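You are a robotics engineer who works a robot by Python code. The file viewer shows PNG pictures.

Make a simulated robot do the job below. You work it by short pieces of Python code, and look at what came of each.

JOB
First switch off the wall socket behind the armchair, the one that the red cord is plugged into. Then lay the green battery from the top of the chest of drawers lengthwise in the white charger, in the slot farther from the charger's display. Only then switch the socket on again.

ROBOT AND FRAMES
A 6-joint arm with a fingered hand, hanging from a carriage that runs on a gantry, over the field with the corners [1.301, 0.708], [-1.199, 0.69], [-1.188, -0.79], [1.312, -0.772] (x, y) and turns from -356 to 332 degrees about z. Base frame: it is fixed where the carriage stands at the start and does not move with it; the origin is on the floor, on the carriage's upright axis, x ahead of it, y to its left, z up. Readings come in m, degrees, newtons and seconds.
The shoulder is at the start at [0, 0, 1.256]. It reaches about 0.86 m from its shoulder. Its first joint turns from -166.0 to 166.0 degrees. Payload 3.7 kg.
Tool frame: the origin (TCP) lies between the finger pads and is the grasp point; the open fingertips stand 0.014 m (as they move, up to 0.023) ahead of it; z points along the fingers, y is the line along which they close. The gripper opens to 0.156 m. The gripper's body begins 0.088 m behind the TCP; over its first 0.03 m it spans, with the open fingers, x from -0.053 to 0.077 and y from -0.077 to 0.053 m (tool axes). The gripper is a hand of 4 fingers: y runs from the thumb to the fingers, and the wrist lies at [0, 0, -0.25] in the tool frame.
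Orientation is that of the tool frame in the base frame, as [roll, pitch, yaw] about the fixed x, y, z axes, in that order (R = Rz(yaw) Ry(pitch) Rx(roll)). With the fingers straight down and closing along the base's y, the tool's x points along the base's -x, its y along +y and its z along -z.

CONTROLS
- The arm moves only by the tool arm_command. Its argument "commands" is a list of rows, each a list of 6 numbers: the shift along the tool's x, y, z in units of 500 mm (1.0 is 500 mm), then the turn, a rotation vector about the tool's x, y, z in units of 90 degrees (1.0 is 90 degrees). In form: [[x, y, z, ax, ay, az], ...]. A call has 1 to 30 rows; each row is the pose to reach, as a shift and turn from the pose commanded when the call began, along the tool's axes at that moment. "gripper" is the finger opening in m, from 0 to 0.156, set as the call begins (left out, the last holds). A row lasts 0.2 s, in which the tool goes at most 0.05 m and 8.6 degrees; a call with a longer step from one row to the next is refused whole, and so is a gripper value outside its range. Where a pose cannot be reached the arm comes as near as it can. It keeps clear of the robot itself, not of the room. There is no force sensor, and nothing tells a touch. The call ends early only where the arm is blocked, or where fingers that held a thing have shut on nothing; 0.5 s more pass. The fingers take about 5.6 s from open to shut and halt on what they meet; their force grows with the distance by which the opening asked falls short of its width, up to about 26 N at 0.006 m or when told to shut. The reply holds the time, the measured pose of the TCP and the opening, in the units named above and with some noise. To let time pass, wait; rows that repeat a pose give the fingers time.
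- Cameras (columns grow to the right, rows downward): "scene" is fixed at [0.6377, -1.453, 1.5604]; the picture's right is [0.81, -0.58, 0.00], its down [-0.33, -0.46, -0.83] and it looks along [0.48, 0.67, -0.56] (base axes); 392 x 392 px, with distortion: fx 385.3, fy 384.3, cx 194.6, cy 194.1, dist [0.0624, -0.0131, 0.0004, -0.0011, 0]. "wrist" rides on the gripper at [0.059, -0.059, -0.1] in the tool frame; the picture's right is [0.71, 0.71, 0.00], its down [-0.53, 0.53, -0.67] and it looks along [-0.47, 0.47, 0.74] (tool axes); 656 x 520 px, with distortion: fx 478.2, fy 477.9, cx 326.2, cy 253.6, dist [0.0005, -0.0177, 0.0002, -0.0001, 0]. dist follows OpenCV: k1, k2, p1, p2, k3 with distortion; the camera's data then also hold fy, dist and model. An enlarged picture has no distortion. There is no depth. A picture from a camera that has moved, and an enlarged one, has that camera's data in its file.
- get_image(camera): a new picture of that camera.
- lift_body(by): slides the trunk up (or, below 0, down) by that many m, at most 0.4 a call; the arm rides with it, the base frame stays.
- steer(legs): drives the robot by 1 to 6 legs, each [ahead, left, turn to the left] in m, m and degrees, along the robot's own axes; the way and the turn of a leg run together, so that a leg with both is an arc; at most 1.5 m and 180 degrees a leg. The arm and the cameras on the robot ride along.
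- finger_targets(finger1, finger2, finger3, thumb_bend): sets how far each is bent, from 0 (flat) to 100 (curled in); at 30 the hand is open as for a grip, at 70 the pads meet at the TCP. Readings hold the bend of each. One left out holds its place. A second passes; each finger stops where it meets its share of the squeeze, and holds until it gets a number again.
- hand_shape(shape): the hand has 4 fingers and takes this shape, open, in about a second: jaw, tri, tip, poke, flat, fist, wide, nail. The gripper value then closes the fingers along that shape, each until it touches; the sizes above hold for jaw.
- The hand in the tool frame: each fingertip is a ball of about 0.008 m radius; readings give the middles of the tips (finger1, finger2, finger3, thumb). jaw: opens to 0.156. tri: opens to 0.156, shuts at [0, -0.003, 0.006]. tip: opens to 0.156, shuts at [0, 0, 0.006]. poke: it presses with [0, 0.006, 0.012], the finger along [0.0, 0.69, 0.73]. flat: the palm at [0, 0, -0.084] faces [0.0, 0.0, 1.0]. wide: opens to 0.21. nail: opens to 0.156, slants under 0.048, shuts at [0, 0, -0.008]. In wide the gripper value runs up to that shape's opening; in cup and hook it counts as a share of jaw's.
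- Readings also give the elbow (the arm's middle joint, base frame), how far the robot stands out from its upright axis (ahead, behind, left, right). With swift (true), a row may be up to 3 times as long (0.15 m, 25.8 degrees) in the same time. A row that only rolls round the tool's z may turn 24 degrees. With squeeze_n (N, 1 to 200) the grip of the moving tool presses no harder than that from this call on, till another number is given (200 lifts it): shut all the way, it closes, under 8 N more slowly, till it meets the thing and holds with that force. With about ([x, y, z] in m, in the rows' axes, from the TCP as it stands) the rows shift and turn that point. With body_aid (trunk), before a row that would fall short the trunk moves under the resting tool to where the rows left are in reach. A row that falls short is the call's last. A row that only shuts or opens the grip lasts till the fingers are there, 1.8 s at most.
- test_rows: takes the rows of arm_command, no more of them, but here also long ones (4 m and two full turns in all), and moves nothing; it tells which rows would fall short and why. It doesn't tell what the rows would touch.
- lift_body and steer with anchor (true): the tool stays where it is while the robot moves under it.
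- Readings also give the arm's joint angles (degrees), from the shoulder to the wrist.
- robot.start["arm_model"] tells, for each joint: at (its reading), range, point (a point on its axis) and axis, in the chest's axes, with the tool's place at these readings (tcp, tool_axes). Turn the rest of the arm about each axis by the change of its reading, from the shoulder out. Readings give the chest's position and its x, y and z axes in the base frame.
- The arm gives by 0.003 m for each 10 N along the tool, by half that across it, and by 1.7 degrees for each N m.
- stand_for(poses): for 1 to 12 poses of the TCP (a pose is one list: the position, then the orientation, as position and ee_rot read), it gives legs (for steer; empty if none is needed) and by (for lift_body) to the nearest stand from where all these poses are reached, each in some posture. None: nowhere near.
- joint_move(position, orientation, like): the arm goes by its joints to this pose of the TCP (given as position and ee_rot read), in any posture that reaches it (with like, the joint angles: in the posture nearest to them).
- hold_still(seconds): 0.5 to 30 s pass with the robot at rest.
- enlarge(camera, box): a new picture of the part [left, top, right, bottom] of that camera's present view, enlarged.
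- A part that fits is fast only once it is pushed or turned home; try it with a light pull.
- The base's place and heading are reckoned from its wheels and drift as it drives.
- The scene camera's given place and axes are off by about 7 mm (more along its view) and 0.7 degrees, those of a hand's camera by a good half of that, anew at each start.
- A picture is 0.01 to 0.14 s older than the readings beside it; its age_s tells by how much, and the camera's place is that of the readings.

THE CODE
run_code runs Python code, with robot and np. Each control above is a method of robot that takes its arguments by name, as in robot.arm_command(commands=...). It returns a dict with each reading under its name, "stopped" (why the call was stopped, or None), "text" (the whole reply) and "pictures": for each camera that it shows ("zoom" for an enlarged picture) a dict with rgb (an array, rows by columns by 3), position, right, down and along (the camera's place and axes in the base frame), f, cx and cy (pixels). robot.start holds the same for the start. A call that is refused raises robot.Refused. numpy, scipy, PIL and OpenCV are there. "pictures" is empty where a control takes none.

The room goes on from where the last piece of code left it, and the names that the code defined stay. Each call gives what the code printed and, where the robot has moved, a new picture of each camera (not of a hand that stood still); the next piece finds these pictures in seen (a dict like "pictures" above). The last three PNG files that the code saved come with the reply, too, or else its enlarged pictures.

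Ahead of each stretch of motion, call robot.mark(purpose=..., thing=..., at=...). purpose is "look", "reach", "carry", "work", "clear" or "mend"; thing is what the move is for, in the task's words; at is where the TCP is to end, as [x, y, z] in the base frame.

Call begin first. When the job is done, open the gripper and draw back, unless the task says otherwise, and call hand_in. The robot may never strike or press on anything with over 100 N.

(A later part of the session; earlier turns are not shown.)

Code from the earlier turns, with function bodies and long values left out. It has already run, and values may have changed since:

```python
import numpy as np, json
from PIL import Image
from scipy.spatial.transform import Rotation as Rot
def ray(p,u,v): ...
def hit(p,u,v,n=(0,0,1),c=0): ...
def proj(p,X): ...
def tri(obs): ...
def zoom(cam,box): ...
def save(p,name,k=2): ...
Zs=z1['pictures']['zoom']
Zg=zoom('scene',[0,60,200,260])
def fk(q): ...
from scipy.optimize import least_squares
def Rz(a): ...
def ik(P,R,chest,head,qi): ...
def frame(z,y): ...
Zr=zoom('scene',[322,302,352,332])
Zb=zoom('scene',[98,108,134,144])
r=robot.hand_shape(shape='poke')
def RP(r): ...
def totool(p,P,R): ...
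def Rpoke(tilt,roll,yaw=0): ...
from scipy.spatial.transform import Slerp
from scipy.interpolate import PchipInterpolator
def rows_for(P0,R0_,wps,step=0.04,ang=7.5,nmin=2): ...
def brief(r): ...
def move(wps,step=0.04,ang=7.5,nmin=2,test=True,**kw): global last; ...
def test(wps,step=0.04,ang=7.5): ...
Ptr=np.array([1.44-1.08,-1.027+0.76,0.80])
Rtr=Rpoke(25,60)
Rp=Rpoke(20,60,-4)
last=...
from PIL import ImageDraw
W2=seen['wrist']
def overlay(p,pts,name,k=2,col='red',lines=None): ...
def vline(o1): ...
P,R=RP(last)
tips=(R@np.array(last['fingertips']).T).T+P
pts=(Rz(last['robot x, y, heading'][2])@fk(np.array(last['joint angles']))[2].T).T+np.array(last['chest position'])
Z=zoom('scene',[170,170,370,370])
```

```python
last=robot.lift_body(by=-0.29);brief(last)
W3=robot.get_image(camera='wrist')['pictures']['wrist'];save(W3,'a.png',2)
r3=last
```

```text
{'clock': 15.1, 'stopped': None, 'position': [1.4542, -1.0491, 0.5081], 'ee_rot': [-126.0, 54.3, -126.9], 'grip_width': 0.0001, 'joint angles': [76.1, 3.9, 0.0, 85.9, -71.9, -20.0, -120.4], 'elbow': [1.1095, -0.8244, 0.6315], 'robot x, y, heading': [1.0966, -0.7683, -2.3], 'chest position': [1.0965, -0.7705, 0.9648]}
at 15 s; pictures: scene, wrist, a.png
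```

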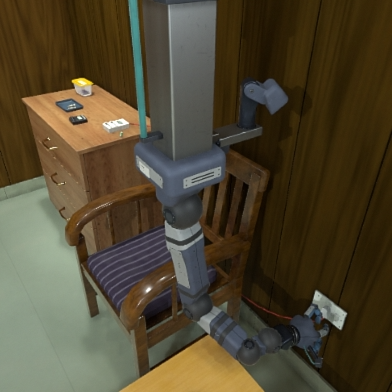

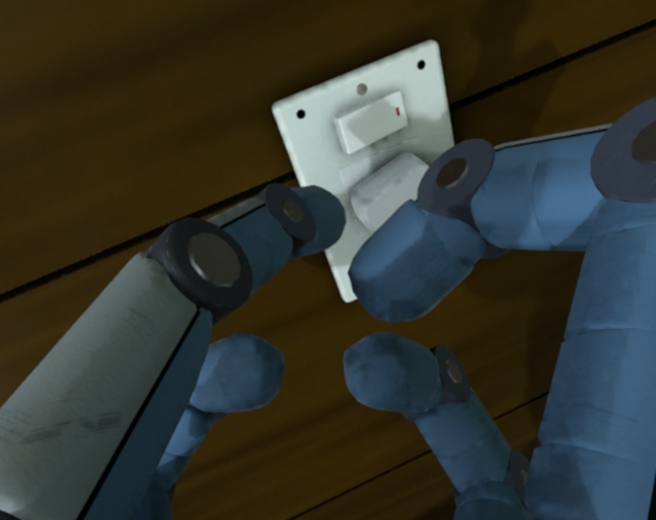

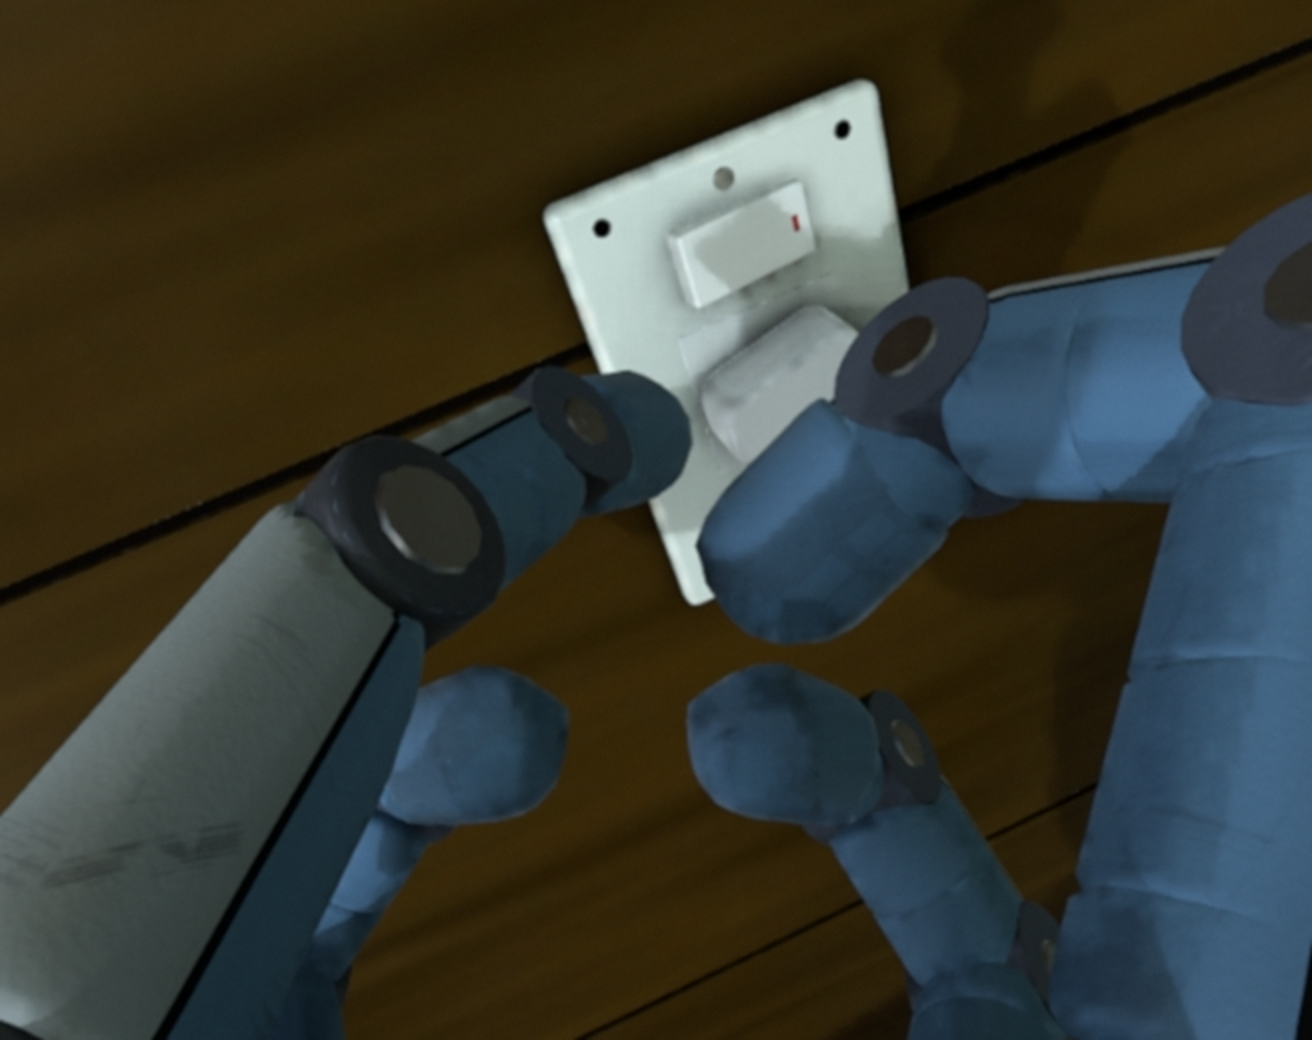

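```python
feat={'holeTR':((601.5,228),(547,331)),'holeBR':((842,129),(447,645)),'screw':((723,178),(496,490)),'red':((795.5,223),(357,492)),'rkTR':((677,239),(443,399)),'rkTL':((697,306),(334,311))}
h=lambda t:((t[0]+.5)/2-.5,(t[1]+.5)/2-.5)
for k,(a,b) in feat.items():
    print(k,tri([(W3,*h(a)),(Zr,*h(b))]), hit(W3,*h(a),(1,0,0),1.552), hit(Zr,*h(b),(1,0,0),1.552))
print(W3['position'],last['stands out'])
```

```text
holeTR (array([ 1.5448, -1.0495,  0.4881]), array([0.0039, 0.0039])) [ 1.552  -1.0513  0.4866] [ 1.552  -1.042   0.4787]
holeBR (array([ 1.5372, -1.0525,  0.434 ]), array([0.0032, 0.0032])) [ 1.552 -1.051  0.427] [ 1.552  -1.0423  0.4149]
screw (array([ 1.5413, -1.0508,  0.4604]), array([0.0036, 0.0036])) [ 1.552  -1.0511  0.4569] [ 1.552  -1.0421  0.4468]
red (array([ 1.537 , -1.0362,  0.4481]), array([0.0042, 0.0042])) [ 1.552  -1.0347  0.4426] [ 1.552  -1.0245  0.428 ]
rkTR (array([ 1.5362, -1.0436,  0.4749]), array([0.0042, 0.0042])) [ 1.552  -1.0423  0.471 ] [ 1.552  -1.0318  0.4546]
rkTL (array([ 1.5377, -1.0265,  0.4741]), array([0.0048, 0.0048])) [ 1.552  -1.0253  0.471 ] [ 1.552  -1.0143  0.4546]
[ 1.3456 -1.1178  0.5215] [0.387, 0.094, 0.094, 0.366]
at 15 s; pictures: none, as the robot has not moved
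```

```python
def avgpose(n=6,cam='wrist'):
    rs=[robot.get_image(camera=cam) for i in range(n)]
    p=dict(rs[-1]['pictures'][cam])
    for k in ['position','right','down','along']: p[k]=np.mean([x['pictures'][cam][k] for x in rs],0)
    p['rgb']=np.mean([x['pictures'][cam]['rgb'] for x in rs],0).astype(np.uint8)
    print('sd',np.std([x['pictures'][cam]['position'] for x in rs],0), list(rs[0].keys()))
    return p
W3=avgpose()
Rp=Rpoke(20,60,-3)
move([([1.507,-1.035,0.469],Rp)],step=0.025)
r4=last
W4=avgpose();save(W4,'a.png',2)
```

```text
sd [0. 0. 0.] ['stopped', 'text', 'taken', 'pictures']
{'clock': 16.4, 'stopped': None, 'position': [1.5044, -1.0361, 0.4654], 'ee_rot': [-125.9, 54.5, -123.6], 'grip_width': 0.0001, 'joint angles': [65.2, 8.6, 0.0, 69.0, -60.9, -14.2, -131.6], 'elbow': [1.128, -0.8506, 0.6347], 'robot x, y, heading': [1.0966, -0.7683, -2.3], 'chest position': [1.0964, -0.7704, 0.9649]}
sd [0. 0. 0.] ['stopped', 'text', 'taken', 'pictures']
at 16 s; pictures: scene, wrist, a.png
```

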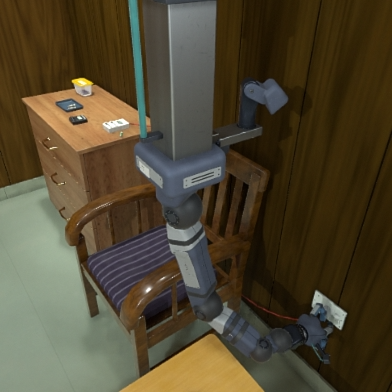

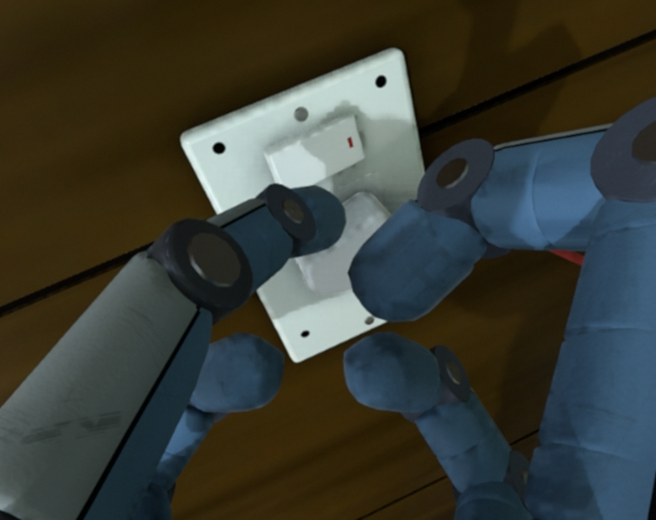

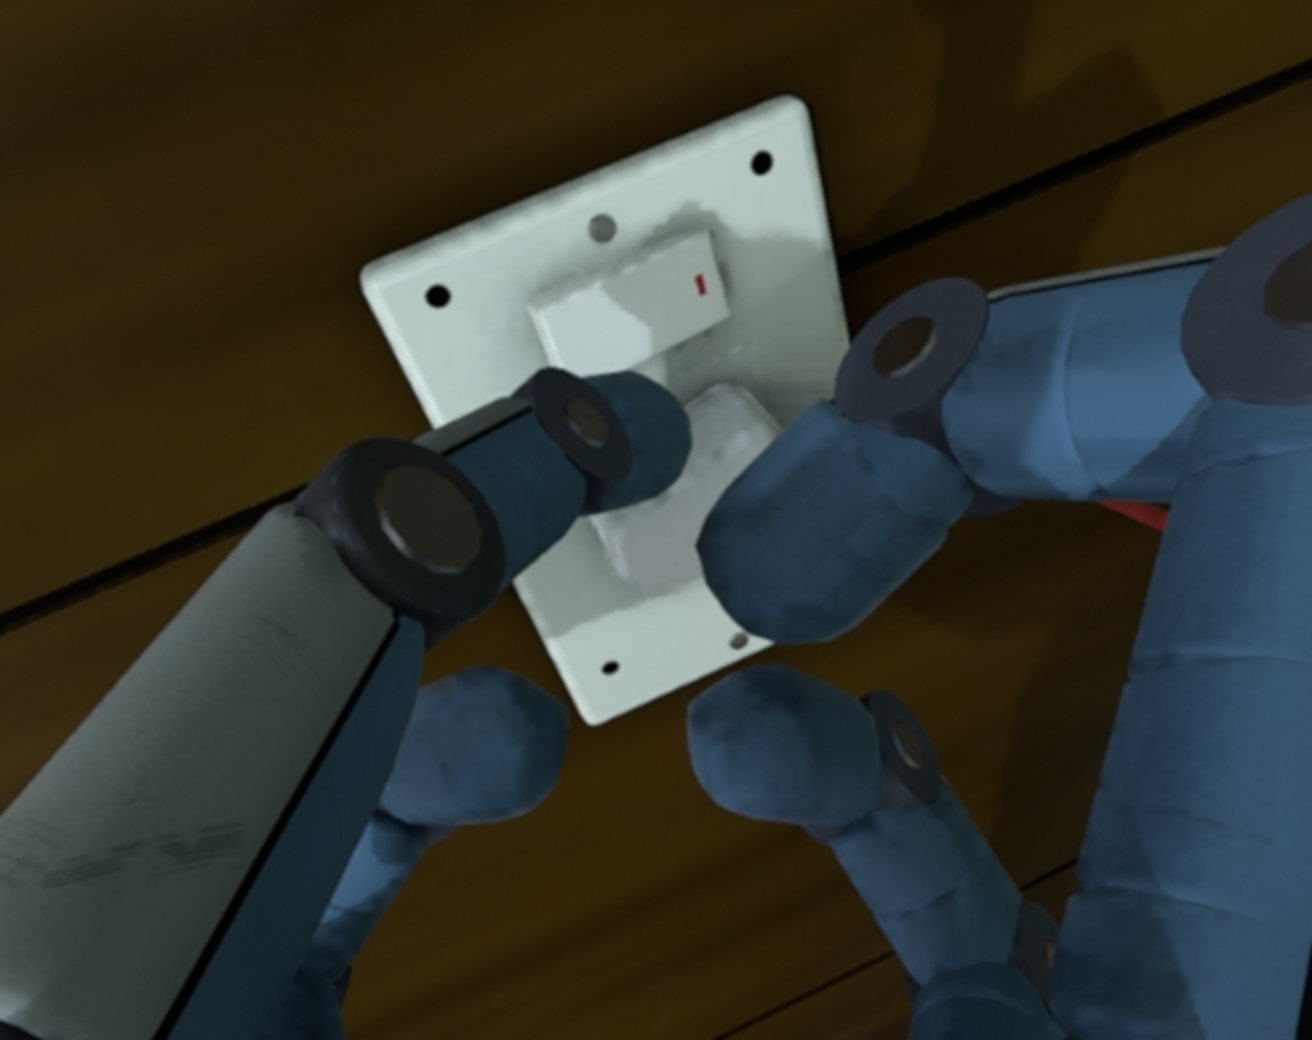

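```python
f4={'holeTR':(438,296),'holeBR':(761.5,162),'screw':(601.5,228),'red':(700,285),'rkTR':(537,309)}
for k in f4:
    print(k,tri([(W3,*h(feat[k][0])),(W4,*h(f4[k]))]), hit(W4,*h(f4[k]),(1,0,0),1.552))
for X in [1.545,1.55,1.555,1.56]:
    print(X,np.linalg.norm(hit(W4,*h(f4['holeTR']),(1,0,0),X)-hit(W4,*h(f4['holeBR']),(1,0,0),X)),np.linalg.norm(hit(W3,*h(feat['holeTR'][0]),(1,0,0),X)-hit(W3,*h(feat['holeBR'][0]),(1,0,0),X)), hit(W4,*h((610,667)),(1,0,0),X))
def fkw(r):
    A=np.array(r['chest axes']).T;p,R,_=fk(np.array(r['joint angles']));return A@p+np.array(r['chest position']),A@R
for rr,W in [(r3,W3),(r4,W4)]:
    print(fkw(rr)[0],rr['position'],totool(W,*RP(rr))['position'])
print(seen['wrist']['position'],W4['position'],r4['pictures'].keys(), r4['fingertips'])
print(robot.get_image(camera='wrist')['text'])
Z=zoom('scene',[295,285,355,345]);save(Z,'a.png',2)
```

```text
holeTR (array([ 1.5691, -1.045 ,  0.4834]), array([0.0008, 0.0008])) [ 1.552  -1.0507  0.4828]
holeBR (array([ 1.5718, -1.0438,  0.4174]), array([0.0009, 0.0009])) [ 1.552  -1.0506  0.424 ]
screw (array([ 1.5703, -1.0445,  0.4508]), array([0.0008, 0.0008])) [ 1.552  -1.0507  0.4536]
red (array([ 1.5639, -1.0291,  0.4375]), array([0.0009, 0.0009])) [ 1.552  -1.0341  0.44  ]
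rkTR (array([ 1.5631, -1.0377,  0.468 ]), array([0.0006, 0.0006])) [ 1.552  -1.042   0.4686]
1.545 0.05613985930656005 0.057536574297065754 [ 1.545  -0.9644  0.4829]
1.55 0.05806245722801754 0.058979316882247966 [ 1.55   -0.9594  0.483 ]
1.555 0.05998505514947509 0.06042205946743013 [ 1.555  -0.9545  0.4831]
1.56 0.06190765307093268 0.06186480205261234 [ 1.56   -0.9495  0.4832]
[ 1.4532 -1.0504  0.5068] [1.4542, -1.0491, 0.5081] [ 0.0592 -0.0585 -0.0988]
[ 1.5054 -1.0368  0.4659] [1.5044, -1.0361, 0.4654] [ 0.0578 -0.0574 -0.1   ]
[ 1.399  -1.1091  0.4794] [ 1.399  -1.1091  0.4794] dict_keys([]) [[0.0226, 0.0006, -0.0318], [0.0006, 0.0225, -0.0323], [-0.0228, -0.0001, -0.0315], [0.0003, 0.0001, 0.0058]]
taken
at 16 s; pictures: a.png
```

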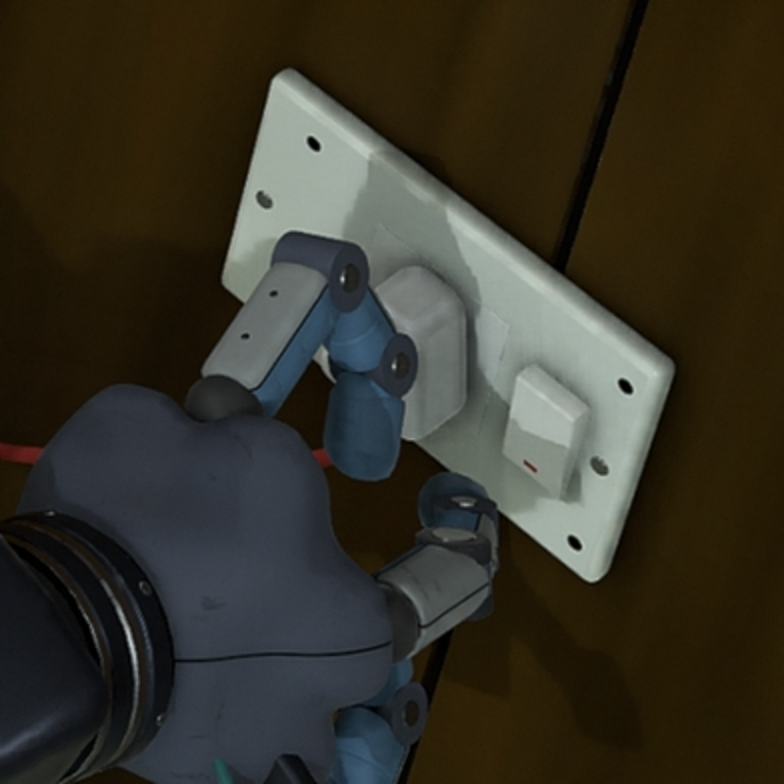

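```python
Z4=Z
PL={k:hit(Z4,*h(v),(1,0,0),1.552) for k,v in dict(holeTR=(625.5,385.5),holeBR=(574.5,542.5),screw=(599,465.5),holeTL=(313.5,143.5),screwL=(264.5,199.5)).items()}
print(PL)
def platecam(W,obs,rot=True):
    def mk(x):
        p=dict(W);Rr=Rot.from_rotvec(x[3:]).as_matrix();p['position']=W['position']+x[:3]
        for k in ['right','down','along']:p[k]=Rr@W[k]
        return p
    def f(x):
        return np.r_[(proj(mk(x),[PL[k] for k in obs])-np.array([h(v) for v in obs.values()])).ravel()/0.5,x[3:]/0.01]
    o=least_squares(f,np.zeros(6));print('shift',o.x[:3],'rot',np.degrees(o.x[3:]),'res',o.fun.round(1));return mk(o.x),o.x
Wc,x=platecam(W4,dict(holeTR=(438,296),holeBR=(761.5,162),screw=(601.5,228),holeTL=(610,667),screwL=(738,640)))
print('tip',tri([(Wc,*h((634,436))),(Z4,*h((450,503)))]))
P,R=RP(r4);print('tip by readings',P+R@np.array(r4['fingertips'][3])+x[:3])
print('rkTR',tri([(Wc,*h(f4['rkTR'])),(Zr,*h(feat['rkTR'][1]))]),'red',tri([(Wc,*h(f4['red'])),(Zr,*h(feat['red'][1]))]))
print('rkBR',tri([(Wc,*h((709,236))),(Zr,*h((415,549)))]),'rkBL',tri([(Wc,*h((728,317))),(Zr,*h((307,461)))]))
```

```text
{'holeTR': array([ 1.552 , -1.0422,  0.479 ]), 'holeBR': array([ 1.552 , -1.0422,  0.4148]), 'screw': array([ 1.552 , -1.042 ,  0.4466]), 'holeTL': array([ 1.552 , -0.9406,  0.4773]), 'screwL': array([ 1.552 , -0.9306,  0.4452])}
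shift [-0.013   0.0038 -0.0018] rot [-0.843   0.5866  0.0214] res [-2.2 -0.9 -0.7  1.5  1.9 -0.   0.3  0.1  1.  -0.8 -1.5  1.   0. ]
tip (array([ 1.4989, -1.0325,  0.4612]), array([0.0001, 0.0001]))
tip by readings [ 1.4967 -1.0326  0.4613]
rkTR (array([ 1.5446, -1.0355,  0.4637]), array([0.0002, 0.0002])) red (array([ 1.548 , -1.0263,  0.4329]), array([0.0001, 0.0001]))
rkBR (array([ 1.5502, -1.0344,  0.4283]), array([0.0007, 0.0007])) rkBL (array([ 1.5499, -1.0172,  0.4286]), array([0.0005, 0.0005]))
at 16 s; pictures: none, as the robot has not moved
```

```python
def rel(d,step=0.02,**kw):
    P,R=RP(last);d=np.atleast_2d(d)
    return move([(P+x,R) for x in d],step=step,**kw)
robot.mark(purpose='work',thing='wall socket switch (off)',at=[1.549,-1.030,0.461])
rel([0.032,0.0055,-0.004],step=0.016)
r5=last
W5=robot.get_image(camera='wrist')['pictures']['wrist'];save(W5,'a.png',2)
Z5=zoom('scene',[295,285,355,345]);save(Z5,'b.png',2)
```

```text
{'clock': 17.5, 'stopped': None, 'position': [1.5381, -1.032, 0.4646], 'ee_rot': [-125.9, 54.5, -123.6], 'grip_width': 0.0001, 'joint angles': [58.6, 10.6, 0.0, 65.6, -54.4, -12.2, -131.9], 'elbow': [1.1447, -0.8557, 0.6375], 'robot x, y, heading': [1.0966, -0.7683, -2.3], 'chest position': [1.0965, -0.7705, 0.9649]}
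at 18 s; pictures: scene, wrist, a.png, b.png
```

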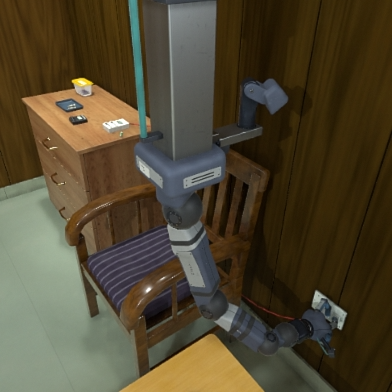

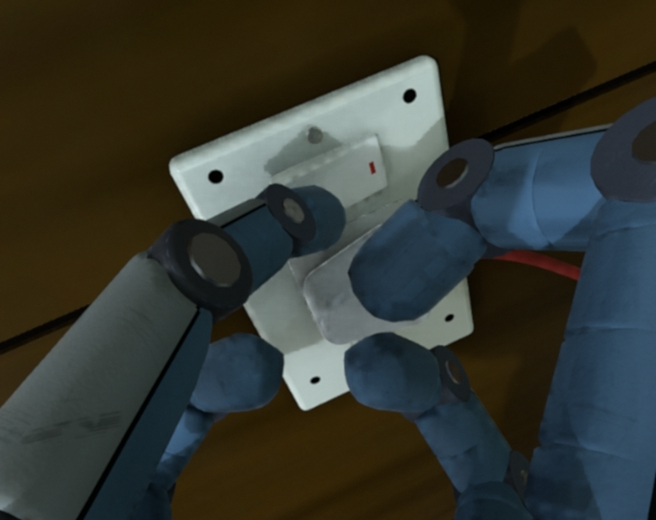

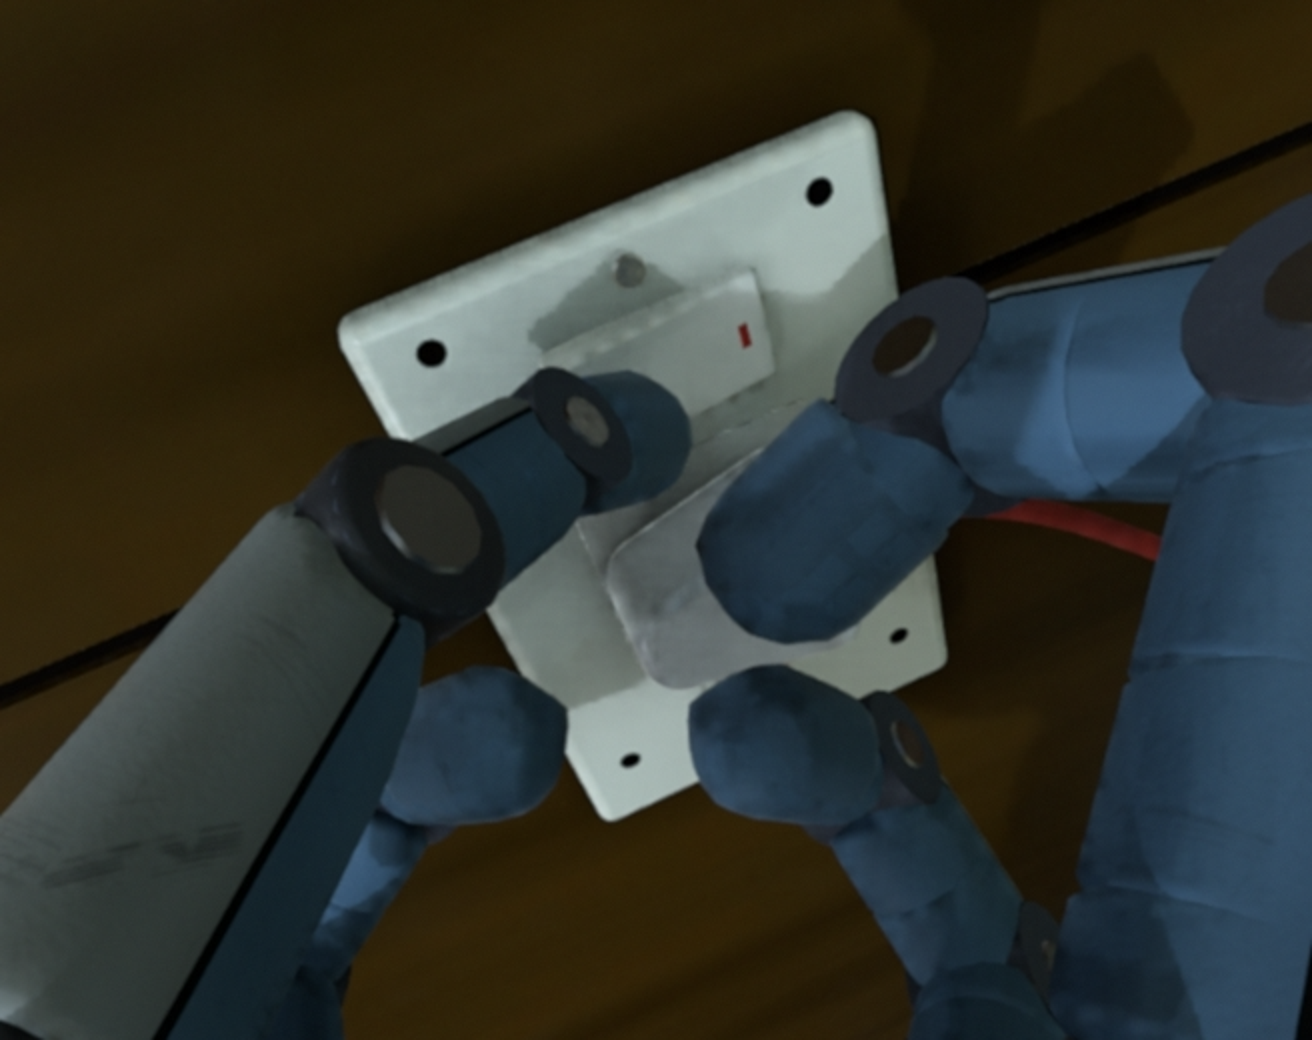

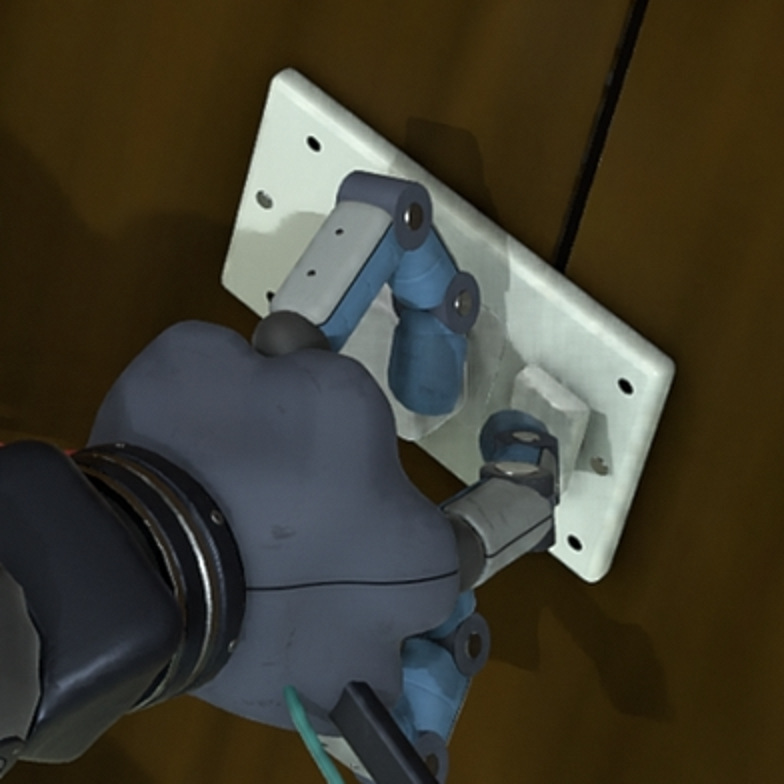

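```python
PL['holeBL']=PL['holeTL']+PL['holeBR']-PL['holeTR']
Wc5,x5=platecam(W5,dict(holeTR=(431,353),holeBR=(819,191.5),holeTL=(630,760),holeBL=(898.5,635.5)))
print('tip',tri([(Wc5,*h((634,436))),(Z5,*h((511,439)))]))
P,R=RP(r5);print('tip by readings',P+R@np.array(r5['fingertips'][3])+x5[:3])
```

```text
shift [-0.0145  0.005  -0.0024] rot [-1.0699  0.4306 -0.0794] res [-1.  -0.9  0.3  1.5  0.5  0.4  0.5 -1.2 -1.9  0.8 -0.1]
tip (array([ 1.5317, -1.0274,  0.4572]), array([0.0003, 0.0003]))
tip by readings [ 1.5289 -1.0274  0.4599]
at 18 s; pictures: none, as the robot has not moved
```

```python
rel([0.012,0.0005,0],step=0.005)
r6=last;print(last['fingertips'])
W6=robot.get_image(camera='wrist')['pictures']['wrist'];save(W6,'a.png',2)
Z6=zoom('scene',[295,285,355,345]);save(Z6,'b.png',2)
save(zoom('scene',[98,108,134,144]),'c.png',1.5)
```

```text
{'clock': 18.6, 'stopped': None, 'position': [1.5474, -1.0313, 0.463], 'ee_rot': [-125.9, 54.5, -123.8], 'grip_width': 0.0001, 'joint angles': [56.5, 11.5, 0.0, 64.6, -52.4, -11.7, -131.7], 'elbow': [1.1494, -0.8555, 0.6399], 'robot x, y, heading': [1.0965, -0.7683, -2.3], 'chest position': [1.0957, -0.7712, 0.9655]}
[[0.0226, 0.0006, -0.0318], [0.0006, 0.0225, -0.0323], [-0.0228, -0.0001, -0.0315], [0.0, 0.0015, 0.0057]]
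at 19 s; pictures: scene, wrist, a.png, b.png, c.png
```

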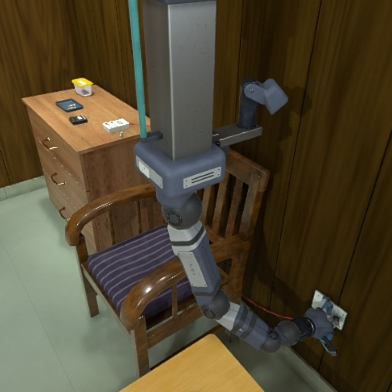

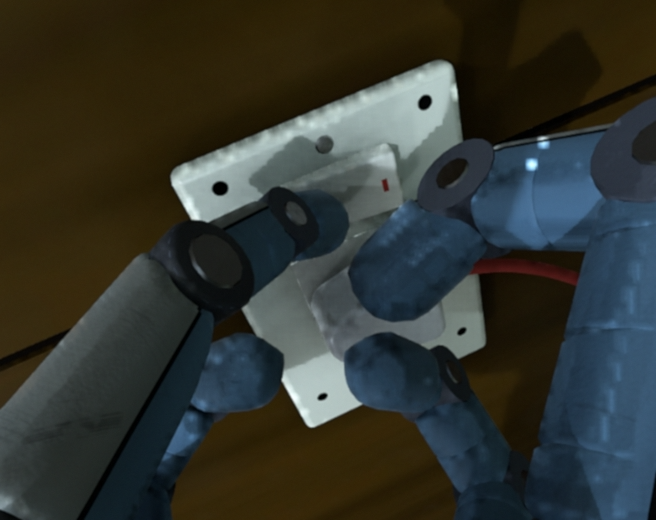

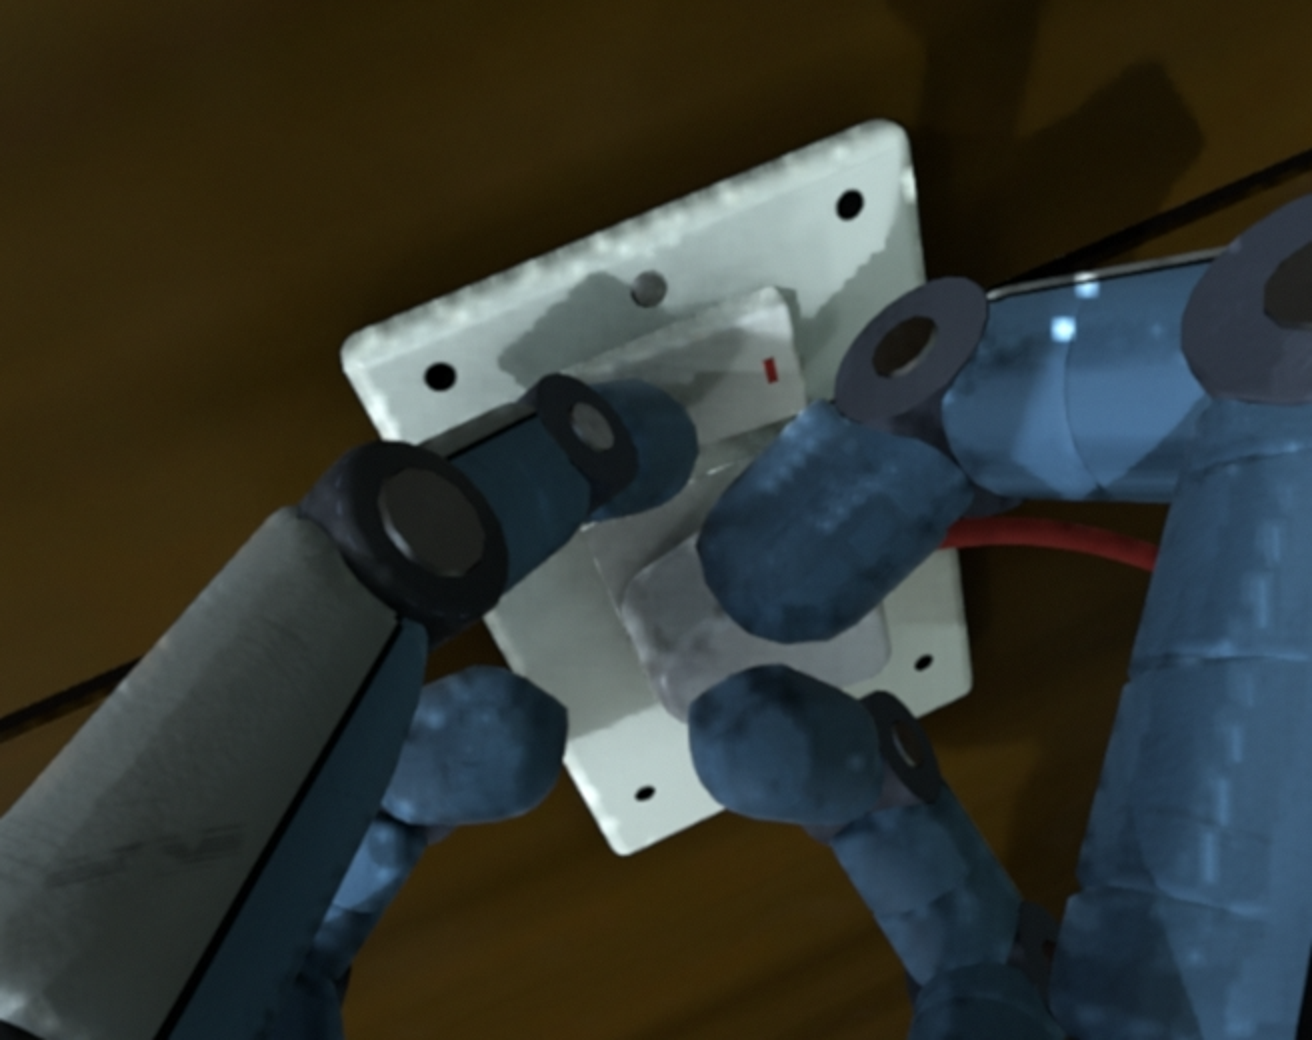

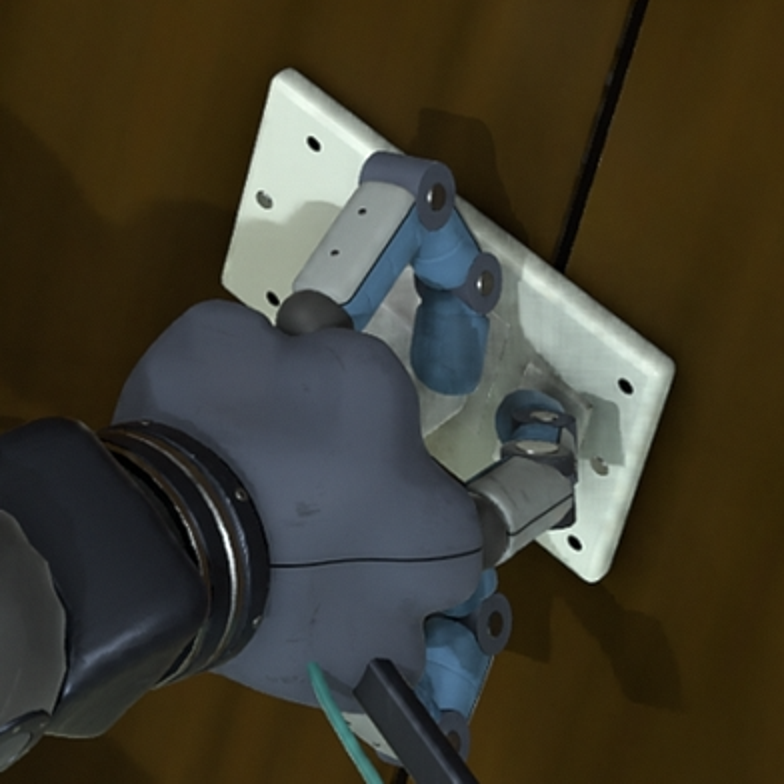

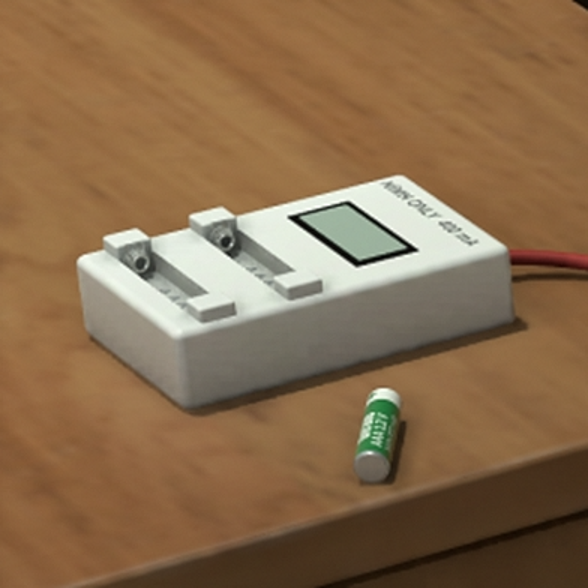

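```python
robot.mark(purpose='clear',thing='wall socket switch',at=[1.47,-1.03,0.49])
rel([[-0.02,0,0.002],[-0.077,0,0.027]],step=0.03)
save(zoom('scene',[322,302,352,332]),'a.png',1.5)
Zb2=zoom('scene',[101,116,121,136]);save(Zb2,'b.png',2.5)
H=0.77
print('battery',hit(Zb,*h((497,622)),c=H+.005),hit(Zb,*h((513,537)),c=H+.005))
b=[hit(Zb,*h(p),c=H) for p in [(113,445),(249,550),(688,427)]];print('charger base',b)
for z in [0.79,0.795,0.80]:
    print(z,[hit(Zb,*h(p),c=z) for p in [(102,342),(243,447),(682,330),(534,231)]])
```

```text
{'clock': 19.8, 'stopped': None, 'position': [1.4707, -1.0332, 0.4895], 'ee_rot': [-126.2, 54.4, -123.8], 'grip_width': 0.0001, 'joint angles': [72.1, 4.9, 0.0, 79.7, -69.4, -18.2, -125.4], 'elbow': [1.1157, -0.8334, 0.6301], 'robot x, y, heading': [1.0966, -0.7683, -2.3], 'chest position': [1.0973, -0.7696, 0.9658]}
battery [1.314  0.0767 0.775 ] [1.3361 0.113  0.775 ]
charger base [array([1.2896, 0.2186, 0.77  ]), array([1.2906, 0.1506, 0.77  ]), array([1.3989, 0.1522, 0.77  ])]
0.79 [array([1.2944, 0.2287, 0.79  ]), array([1.2957, 0.1588, 0.79  ]), array([1.403 , 0.1589, 0.79  ]), array([1.4015, 0.2285, 0.79  ])]
0.795 [array([1.2901, 0.2178, 0.795 ]), array([1.2915, 0.1484, 0.795 ]), array([1.398 , 0.1484, 0.795 ]), array([1.3965, 0.2176, 0.795 ])]
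0.8 [array([1.2859, 0.2068, 0.8   ]), array([1.2872, 0.1379, 0.8   ]), array([1.393, 0.138, 0.8  ]), array([1.3916, 0.2067, 0.8   ])]
at 20 s; pictures: scene, wrist, a.png, b.png
```

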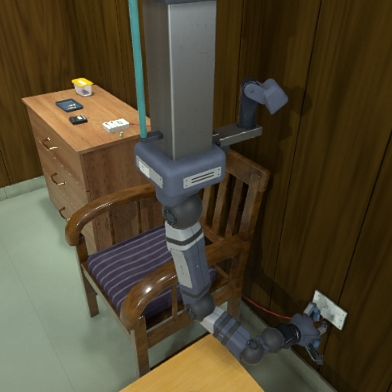

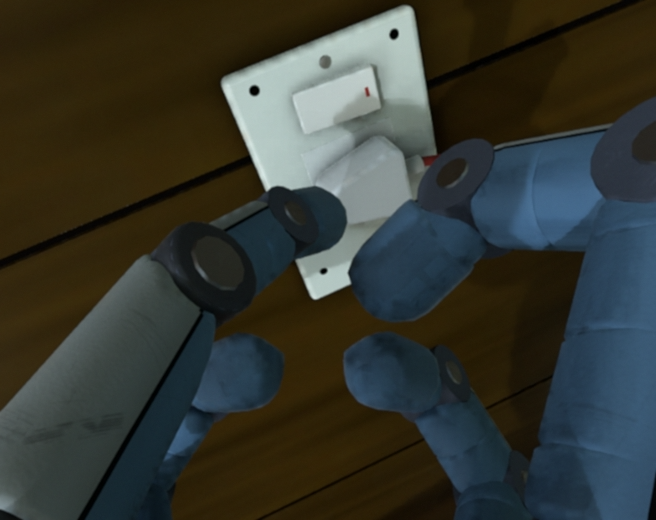

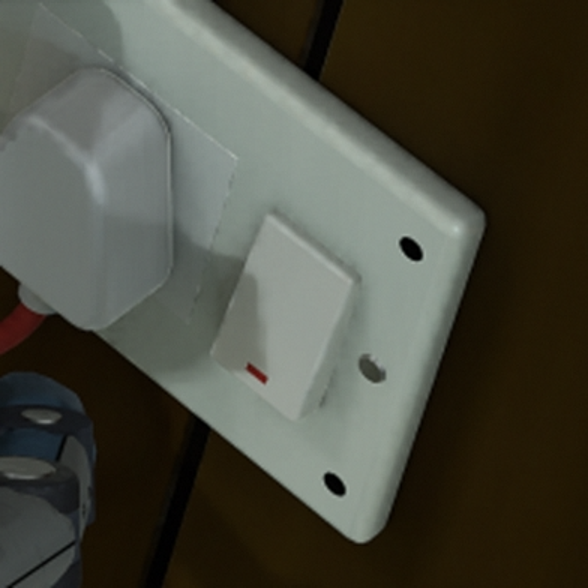

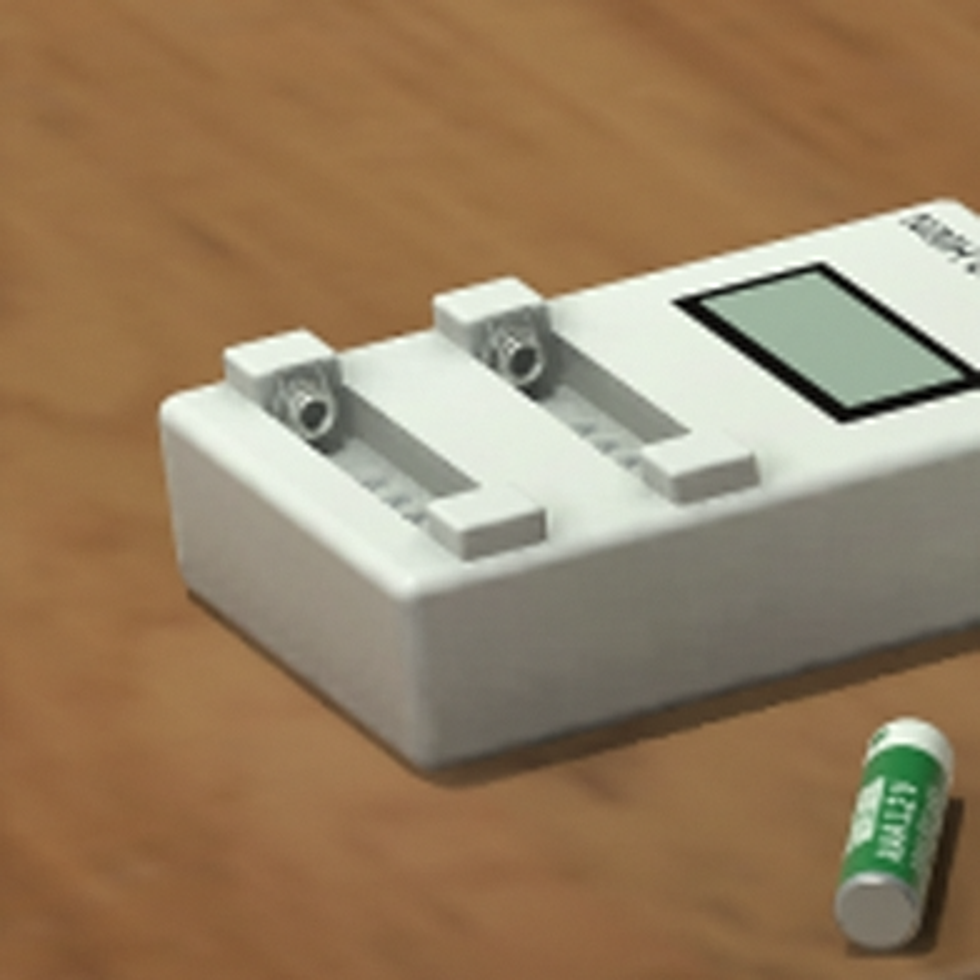

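```python
g=lambda u,v,k=2.5:((u+.5)/k-.5,(v+.5)/k-.5)
T=0.7945
b=hit(Zb2,*g(467,559),c=T);print('near block base',b);t=hit(Zb2,*g(465,530),(0,1,0),b[1]);print('top',t)
zt=t[2]
for n,p in dict(nb_inL=(429,502),nb_inR=(508,483),nb_outL=(465,530),nb_outR=(544,510),fb_inL=(254,373),fb_inR=(334,355),fb_outL=(224,348),fb_outR=(302,330)).items():
    print(n,hit(Zb2,*g(*p),c=zt))
e=[hit(Zb2,*g(*p),c=T) for p in [(338,385),(478,487),(262,405),(425,527)]];print('slot edges',e)
print('floor',hit(Zb2,*g(350,437),(1,0,0),e[0][0]),hit(Zb2,*g(430,496),(1,0,0),e[0][0]))
xc=(e[0][0]+e[2][0])/2
print('spring tip',hit(Zb2,*g(314,413),(1,0,0),xc))
print('bat',hit(Zb2,*g(877,912),c=H+.00525),hit(Zb2,*g(912,753),c=H+.00525), np.linalg.norm(hit(Zb2,*g(836,912),c=H+.00525)-hit(Zb2,*g(919,912),c=H+.00525)))
```

```text
near block base [1.3007 0.1542 0.7945]
top [1.3009 0.1542 0.7982]
nb_inL [1.3009 0.164  0.7982]
nb_inR [1.311  0.1635 0.7982]
nb_outL [1.3009 0.1542 0.7982]
nb_outR [1.3111 0.1539 0.7982]
fb_inL [1.3001 0.211  0.7982]
fb_inR [1.3103 0.2103 0.7982]
fb_outL [1.3003 0.22   0.7982]
fb_outR [1.3103 0.2195 0.7982]
slot edges [array([1.31  , 0.2098, 0.7945]), array([1.3108, 0.1724, 0.7945]), array([1.3   , 0.2097, 0.7945]), array([1.3006, 0.1655, 0.7945])]
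floor [1.31   0.2082 0.7882] [1.31   0.1857 0.7887]
spring tip [1.305  0.2061 0.7934]
bat [1.3133 0.0764 0.7752] [1.3363 0.1131 0.7752] 0.009683818437334794
at 20 s; pictures: none, as the robot has not moved
```

```python
r_sock=last
robot.mark(purpose='reach',thing='green battery',at=[1.325,0.095,0.775])
last=robot.lift_body(by=0.4);brief(last)
def drive(x,y,head=None):
    global last
    X,Y,Hd=last['robot x, y, heading'];d=Rz(-Hd)@np.array([x-X,y-Y,0])
    last=robot.steer(legs=[[float(d[0]),float(d[1]),0 if head is None else head-Hd]]);brief(last)
if last['stopped'] is None:
    drive(0.92,0.02)
    last=robot.hand_shape(shape='nail');print(last['text'])
```

```text
{'clock': 25.1, 'stopped': None, 'position': [1.4716, -1.0339, 0.89], 'ee_rot': [-126.0, 54.6, -123.8], 'grip_width': 0.0001, 'joint angles': [72.2, 5.0, 0.0, 79.4, -69.4, -18.1, -125.6], 'elbow': [1.1138, -0.8323, 1.0321], 'robot x, y, heading': [1.0966, -0.7683, -2.3], 'chest position': [1.0972, -0.7698, 1.3661]}
{'clock': 29.2, 'stopped': None, 'position': [1.2993, -0.253, 0.8891], 'ee_rot': [-126.1, 54.5, -124.6], 'grip_width': 0.0001, 'joint angles': [72.1, 4.9, 0.0, 79.6, -69.4, -18.1, -125.5], 'elbow': [0.9423, -0.0458, 1.0315], 'robot x, y, heading': [0.9294, 0.0179, -3.2], 'chest position': [0.9274, 0.0164, 1.3647]}
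clock: 30.1
position: [1.2985, -0.2535, 0.8896]
ee_rot: [-126.1, 54.5, -124.6]
grip_width: 0.1513
shape: nail
bend: [8.0, 31.0, 11.0, 32.0]
fingertips: [[0.1094, -0.0002, -0.0066], [-0.0001, 0.0841, 0.0069], [-0.108, 0.0005, -0.0063], [0.0006, -0.0809, 0.0083]]
joint angles: [72.2, 5.0, 0.0, 79.6, -69.5, -18.1, -125.5]
elbow: [0.9445, -0.0445, 1.0319]
trunk travel left (down, up): [-0.433, 0.246]
robot x, y, heading: [0.9296, 0.0174, -3.2]
stands out: [0.424, 0.094, 0.094, 0.355]
chest position: [0.9282, 0.0158, 1.3664]
chest axes: [[0.9984, -0.0558, 0.0], [0.0558, 0.9984, 0.0], [0.0, 0.0, 1.0]]
at 30 s; pictures: scene, wrist
```

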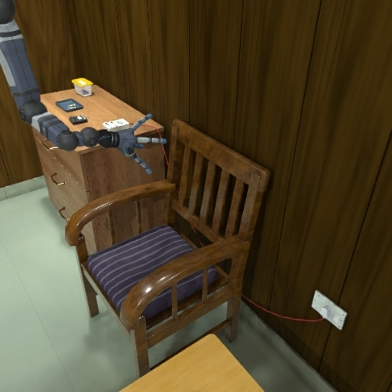

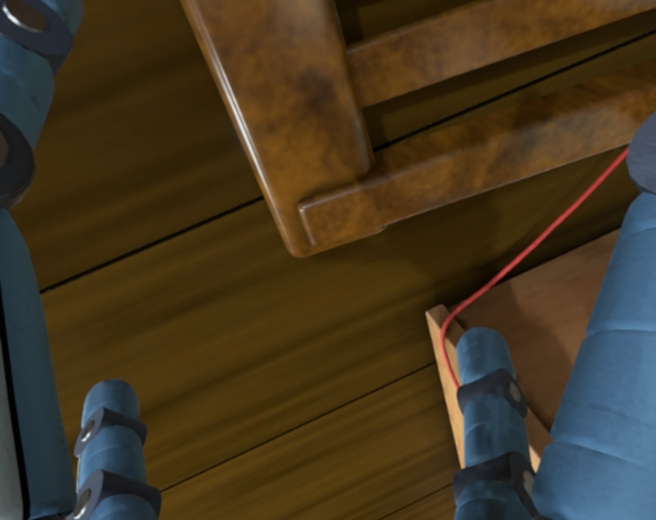

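```python
W7=seen['wrist']
def Rdown(a):
    x=np.array([np.cos(np.radians(a)),np.sin(np.radians(a)),0]);z=np.array([0,0,-1.])
    return np.stack([x,np.cross(z,x),z],1)
def Ry(a): return Rot.from_euler('y',a,degrees=True).as_matrix()
print('chest corner',tri([(W7,426,312),(Zg,635/2,261/2)]))
wp=[([1.32,0.07,0.865],Rdown(238)@Ry(-8))]
P,R=RP(last);rows,poses=rows_for(P,R,wp,0.035,6.5)
for p,Rr in poses: print(p,p+Rr@[0.114,0,-0.012],p+Rr@[-0.114,0,-0.012],p+Rr@[0,0.085,0.006])
print(robot.test_rows(commands=rows)['text'])
move(wp,0.035,6.5,gripper=0.03);print(last['fingertips'],last['bend'])
r8=last
```

```text
chest corner (array([1.5106, 0.0217, 0.7937]), array([0.0018, 0.0018]))
[ 1.2995 -0.2388  0.8885] [ 1.2476 -0.2944  0.8027] [ 1.3293 -0.1821  0.9835] [ 1.2917 -0.1652  0.8463]
[ 1.3014 -0.2094  0.8862] [ 1.2441 -0.269   0.8069] [ 1.3377 -0.1496  0.9771] [ 1.2858 -0.137   0.844 ]
[ 1.3034 -0.18    0.884 ] [ 1.2415 -0.2438  0.8116] [ 1.3455 -0.1168  0.9699] [ 1.2801 -0.1092  0.8426]
[ 1.3053 -0.1506  0.8818] [ 1.2398 -0.2186  0.8168] [ 1.3526 -0.0839  0.9622] [ 1.2745 -0.0818  0.842 ]
[ 1.3073 -0.1212  0.8795] [ 1.2391 -0.1934  0.8224] [ 1.3589 -0.0509  0.9539] [ 1.2692 -0.0547  0.8422]
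[ 1.3093 -0.0917  0.8773] [ 1.2394 -0.1683  0.8283] [ 1.3645 -0.0177  0.9452] [ 1.2644 -0.0279  0.8431]
[ 1.3112 -0.0623  0.8751] [ 1.2407 -0.143   0.8343] [1.3692 0.0155 0.936 ] [ 1.26   -0.0014  0.8447]
[ 1.3132 -0.0329  0.8728] [ 1.243  -0.1177  0.8405] [1.3729 0.0487 0.9266] [1.2562 0.0249 0.8469]
[ 1.3151 -0.0035  0.8706] [ 1.2464 -0.0921  0.8466] [1.3758 0.0819 0.917 ] [1.2531 0.051  0.8498]
[1.3171 0.0259 0.8684] [ 1.2508 -0.0663  0.8526] [1.3778 0.115  0.9073] [1.2506 0.077  0.8531]
[1.319  0.0553 0.8661] [ 1.2562 -0.0403  0.8583] [1.3788 0.1479 0.8976] [1.2489 0.1029 0.857 ]
[1.32  0.07  0.865] [ 1.2593 -0.0272  0.861 ] [1.3789 0.1643 0.8927] [1.2484 0.1158 0.8591]
would fall short: row 7, 8, 9, 10, 11, 12 (row 7: joint 4 at its end (1 is at the shoulder); short by 0.028 m and 7.0 degrees; another posture of the arm reaches the last pose; with body_aid the robot looks for a place from which the rows are in reach)
fingertips at the last pose, as now bent (base frame): [[1.263, -0.022, 0.856], [1.251, 0.117, 0.858], [1.379, 0.161, 0.886], [1.391, 0.029, 0.857]]
{'clock': 31.8, 'stopped': None, 'position': [1.3106, -0.0985, 0.8769], 'ee_rot': [-154.4, 31.9, -130.0], 'grip_width': 0.072, 'joint angles': [44.5, 2.8, 0.0, 108.4, -83.4, -57.7, -90.7], 'elbow': [0.9645, -0.0222, 1.0274], 'robot x, y, heading': [0.9296, 0.0174, -3.2], 'chest position': [0.9281, 0.0157, 1.3664]}
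[[0.1094, -0.0002, -0.0066], [-0.0009, 0.0371, -0.0009], [-0.1146, 0.0002, -0.0111], [0.0011, -0.0497, 0.0069]] [8.0, 57.0, 0.0, 49.0]
at 32 s; pictures: scene, wrist
```

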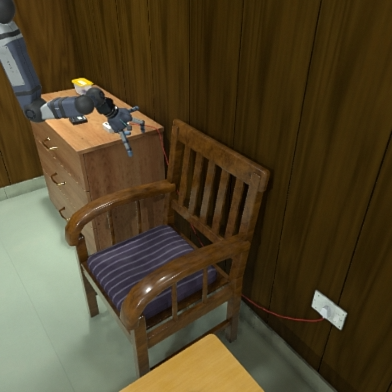

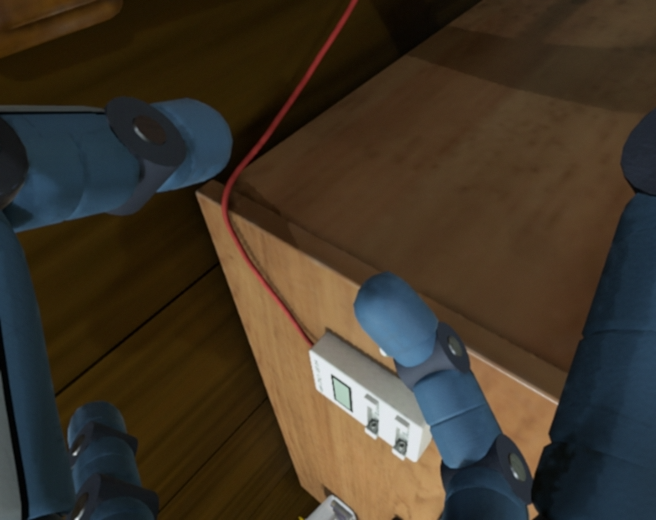

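```python
W8=seen['wrist']
print('corner wrist-only',tri([(W7,425.5,312),(W8,195.5,191.5)]))
Z8=zoom('wrist',[290,310,450,470]);save(Z8,'a.png',1.5);print(Z8['rgb'].shape)
for ch in [(0.928,0.016,1.366),(0.928,0.016,1.45),(1.05,0.03,1.5)]:
  print(ch)
  for n,Pq,Rq in [('hover',(1.315,0.06,0.87),Rdown(238)),('pick',(1.315,0.07,0.785),Rdown(238)),('pick tilt',(1.315,0.07,0.785),Rdown(238)@Ry(-12)),('place',(1.295,0.16,0.81),Rdown(90)),('place tilt',(1.295,0.16,0.81),Rdown(90)@Ry(-12))]:
    q,e,pts=ik(Pq,Rq,ch,-3.2,[-10,20,0,65,0,-75,-130 if 'pl' not in n else 20]);print('  ',n,q.round(0),round(e,4))
```

```text
corner wrist-only (array([1.5473, 0.064 , 0.7824]), array([0.0002, 0.0002]))
(521, 656, 3)
(0.928, 0.016, 1.366)
   hover [ -10.   17.    0.   96.   -0. -113. -142.] 0.0
   pick [ -11.   15.    0.   80.   -0.  -95. -140.] 0.0
   pick tilt [  7.  19.   0.  73. -78. -79. -79.] 0.0
   place [ -25.   16.    0.   84.   -0. -100.   21.] 0.0
   place tilt [ -23.   25.    0.   69.  -54. -104.   74.] 0.0
(0.928, 0.016, 1.45)
   hover [ -10.   15.    0.   80.   -0.  -95. -142.] 0.0
   pick [ -11.   19.    0.   55.    0.  -74. -140.] 0.0
   pick tilt [   1.   14.    0.   61.  -28.  -67. -125.] 0.0
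   place [-25.  18.   0.  63.   0. -81.  21.] 0.0
   place tilt [-38.  28.   0.  44.  41. -75.  -5.] 0.0
(1.05, 0.03, 1.5)
   hover [ -10.   -6.    0.   95.    0.  -89. -142.] 0.0
   pick [ -12.   -1.    0.   70.    0.  -70. -139.] 0.0
   pick tilt [   5.   -5.    0.   73.  -23.  -61. -135.] 0.0
   place [-31.  -1.   0.  77.   0. -76.  28.] 0.0
   place tilt [-49.   7.   0.  64.  40. -77.   7.] 0.0
at 33 s; pictures: a.png
```

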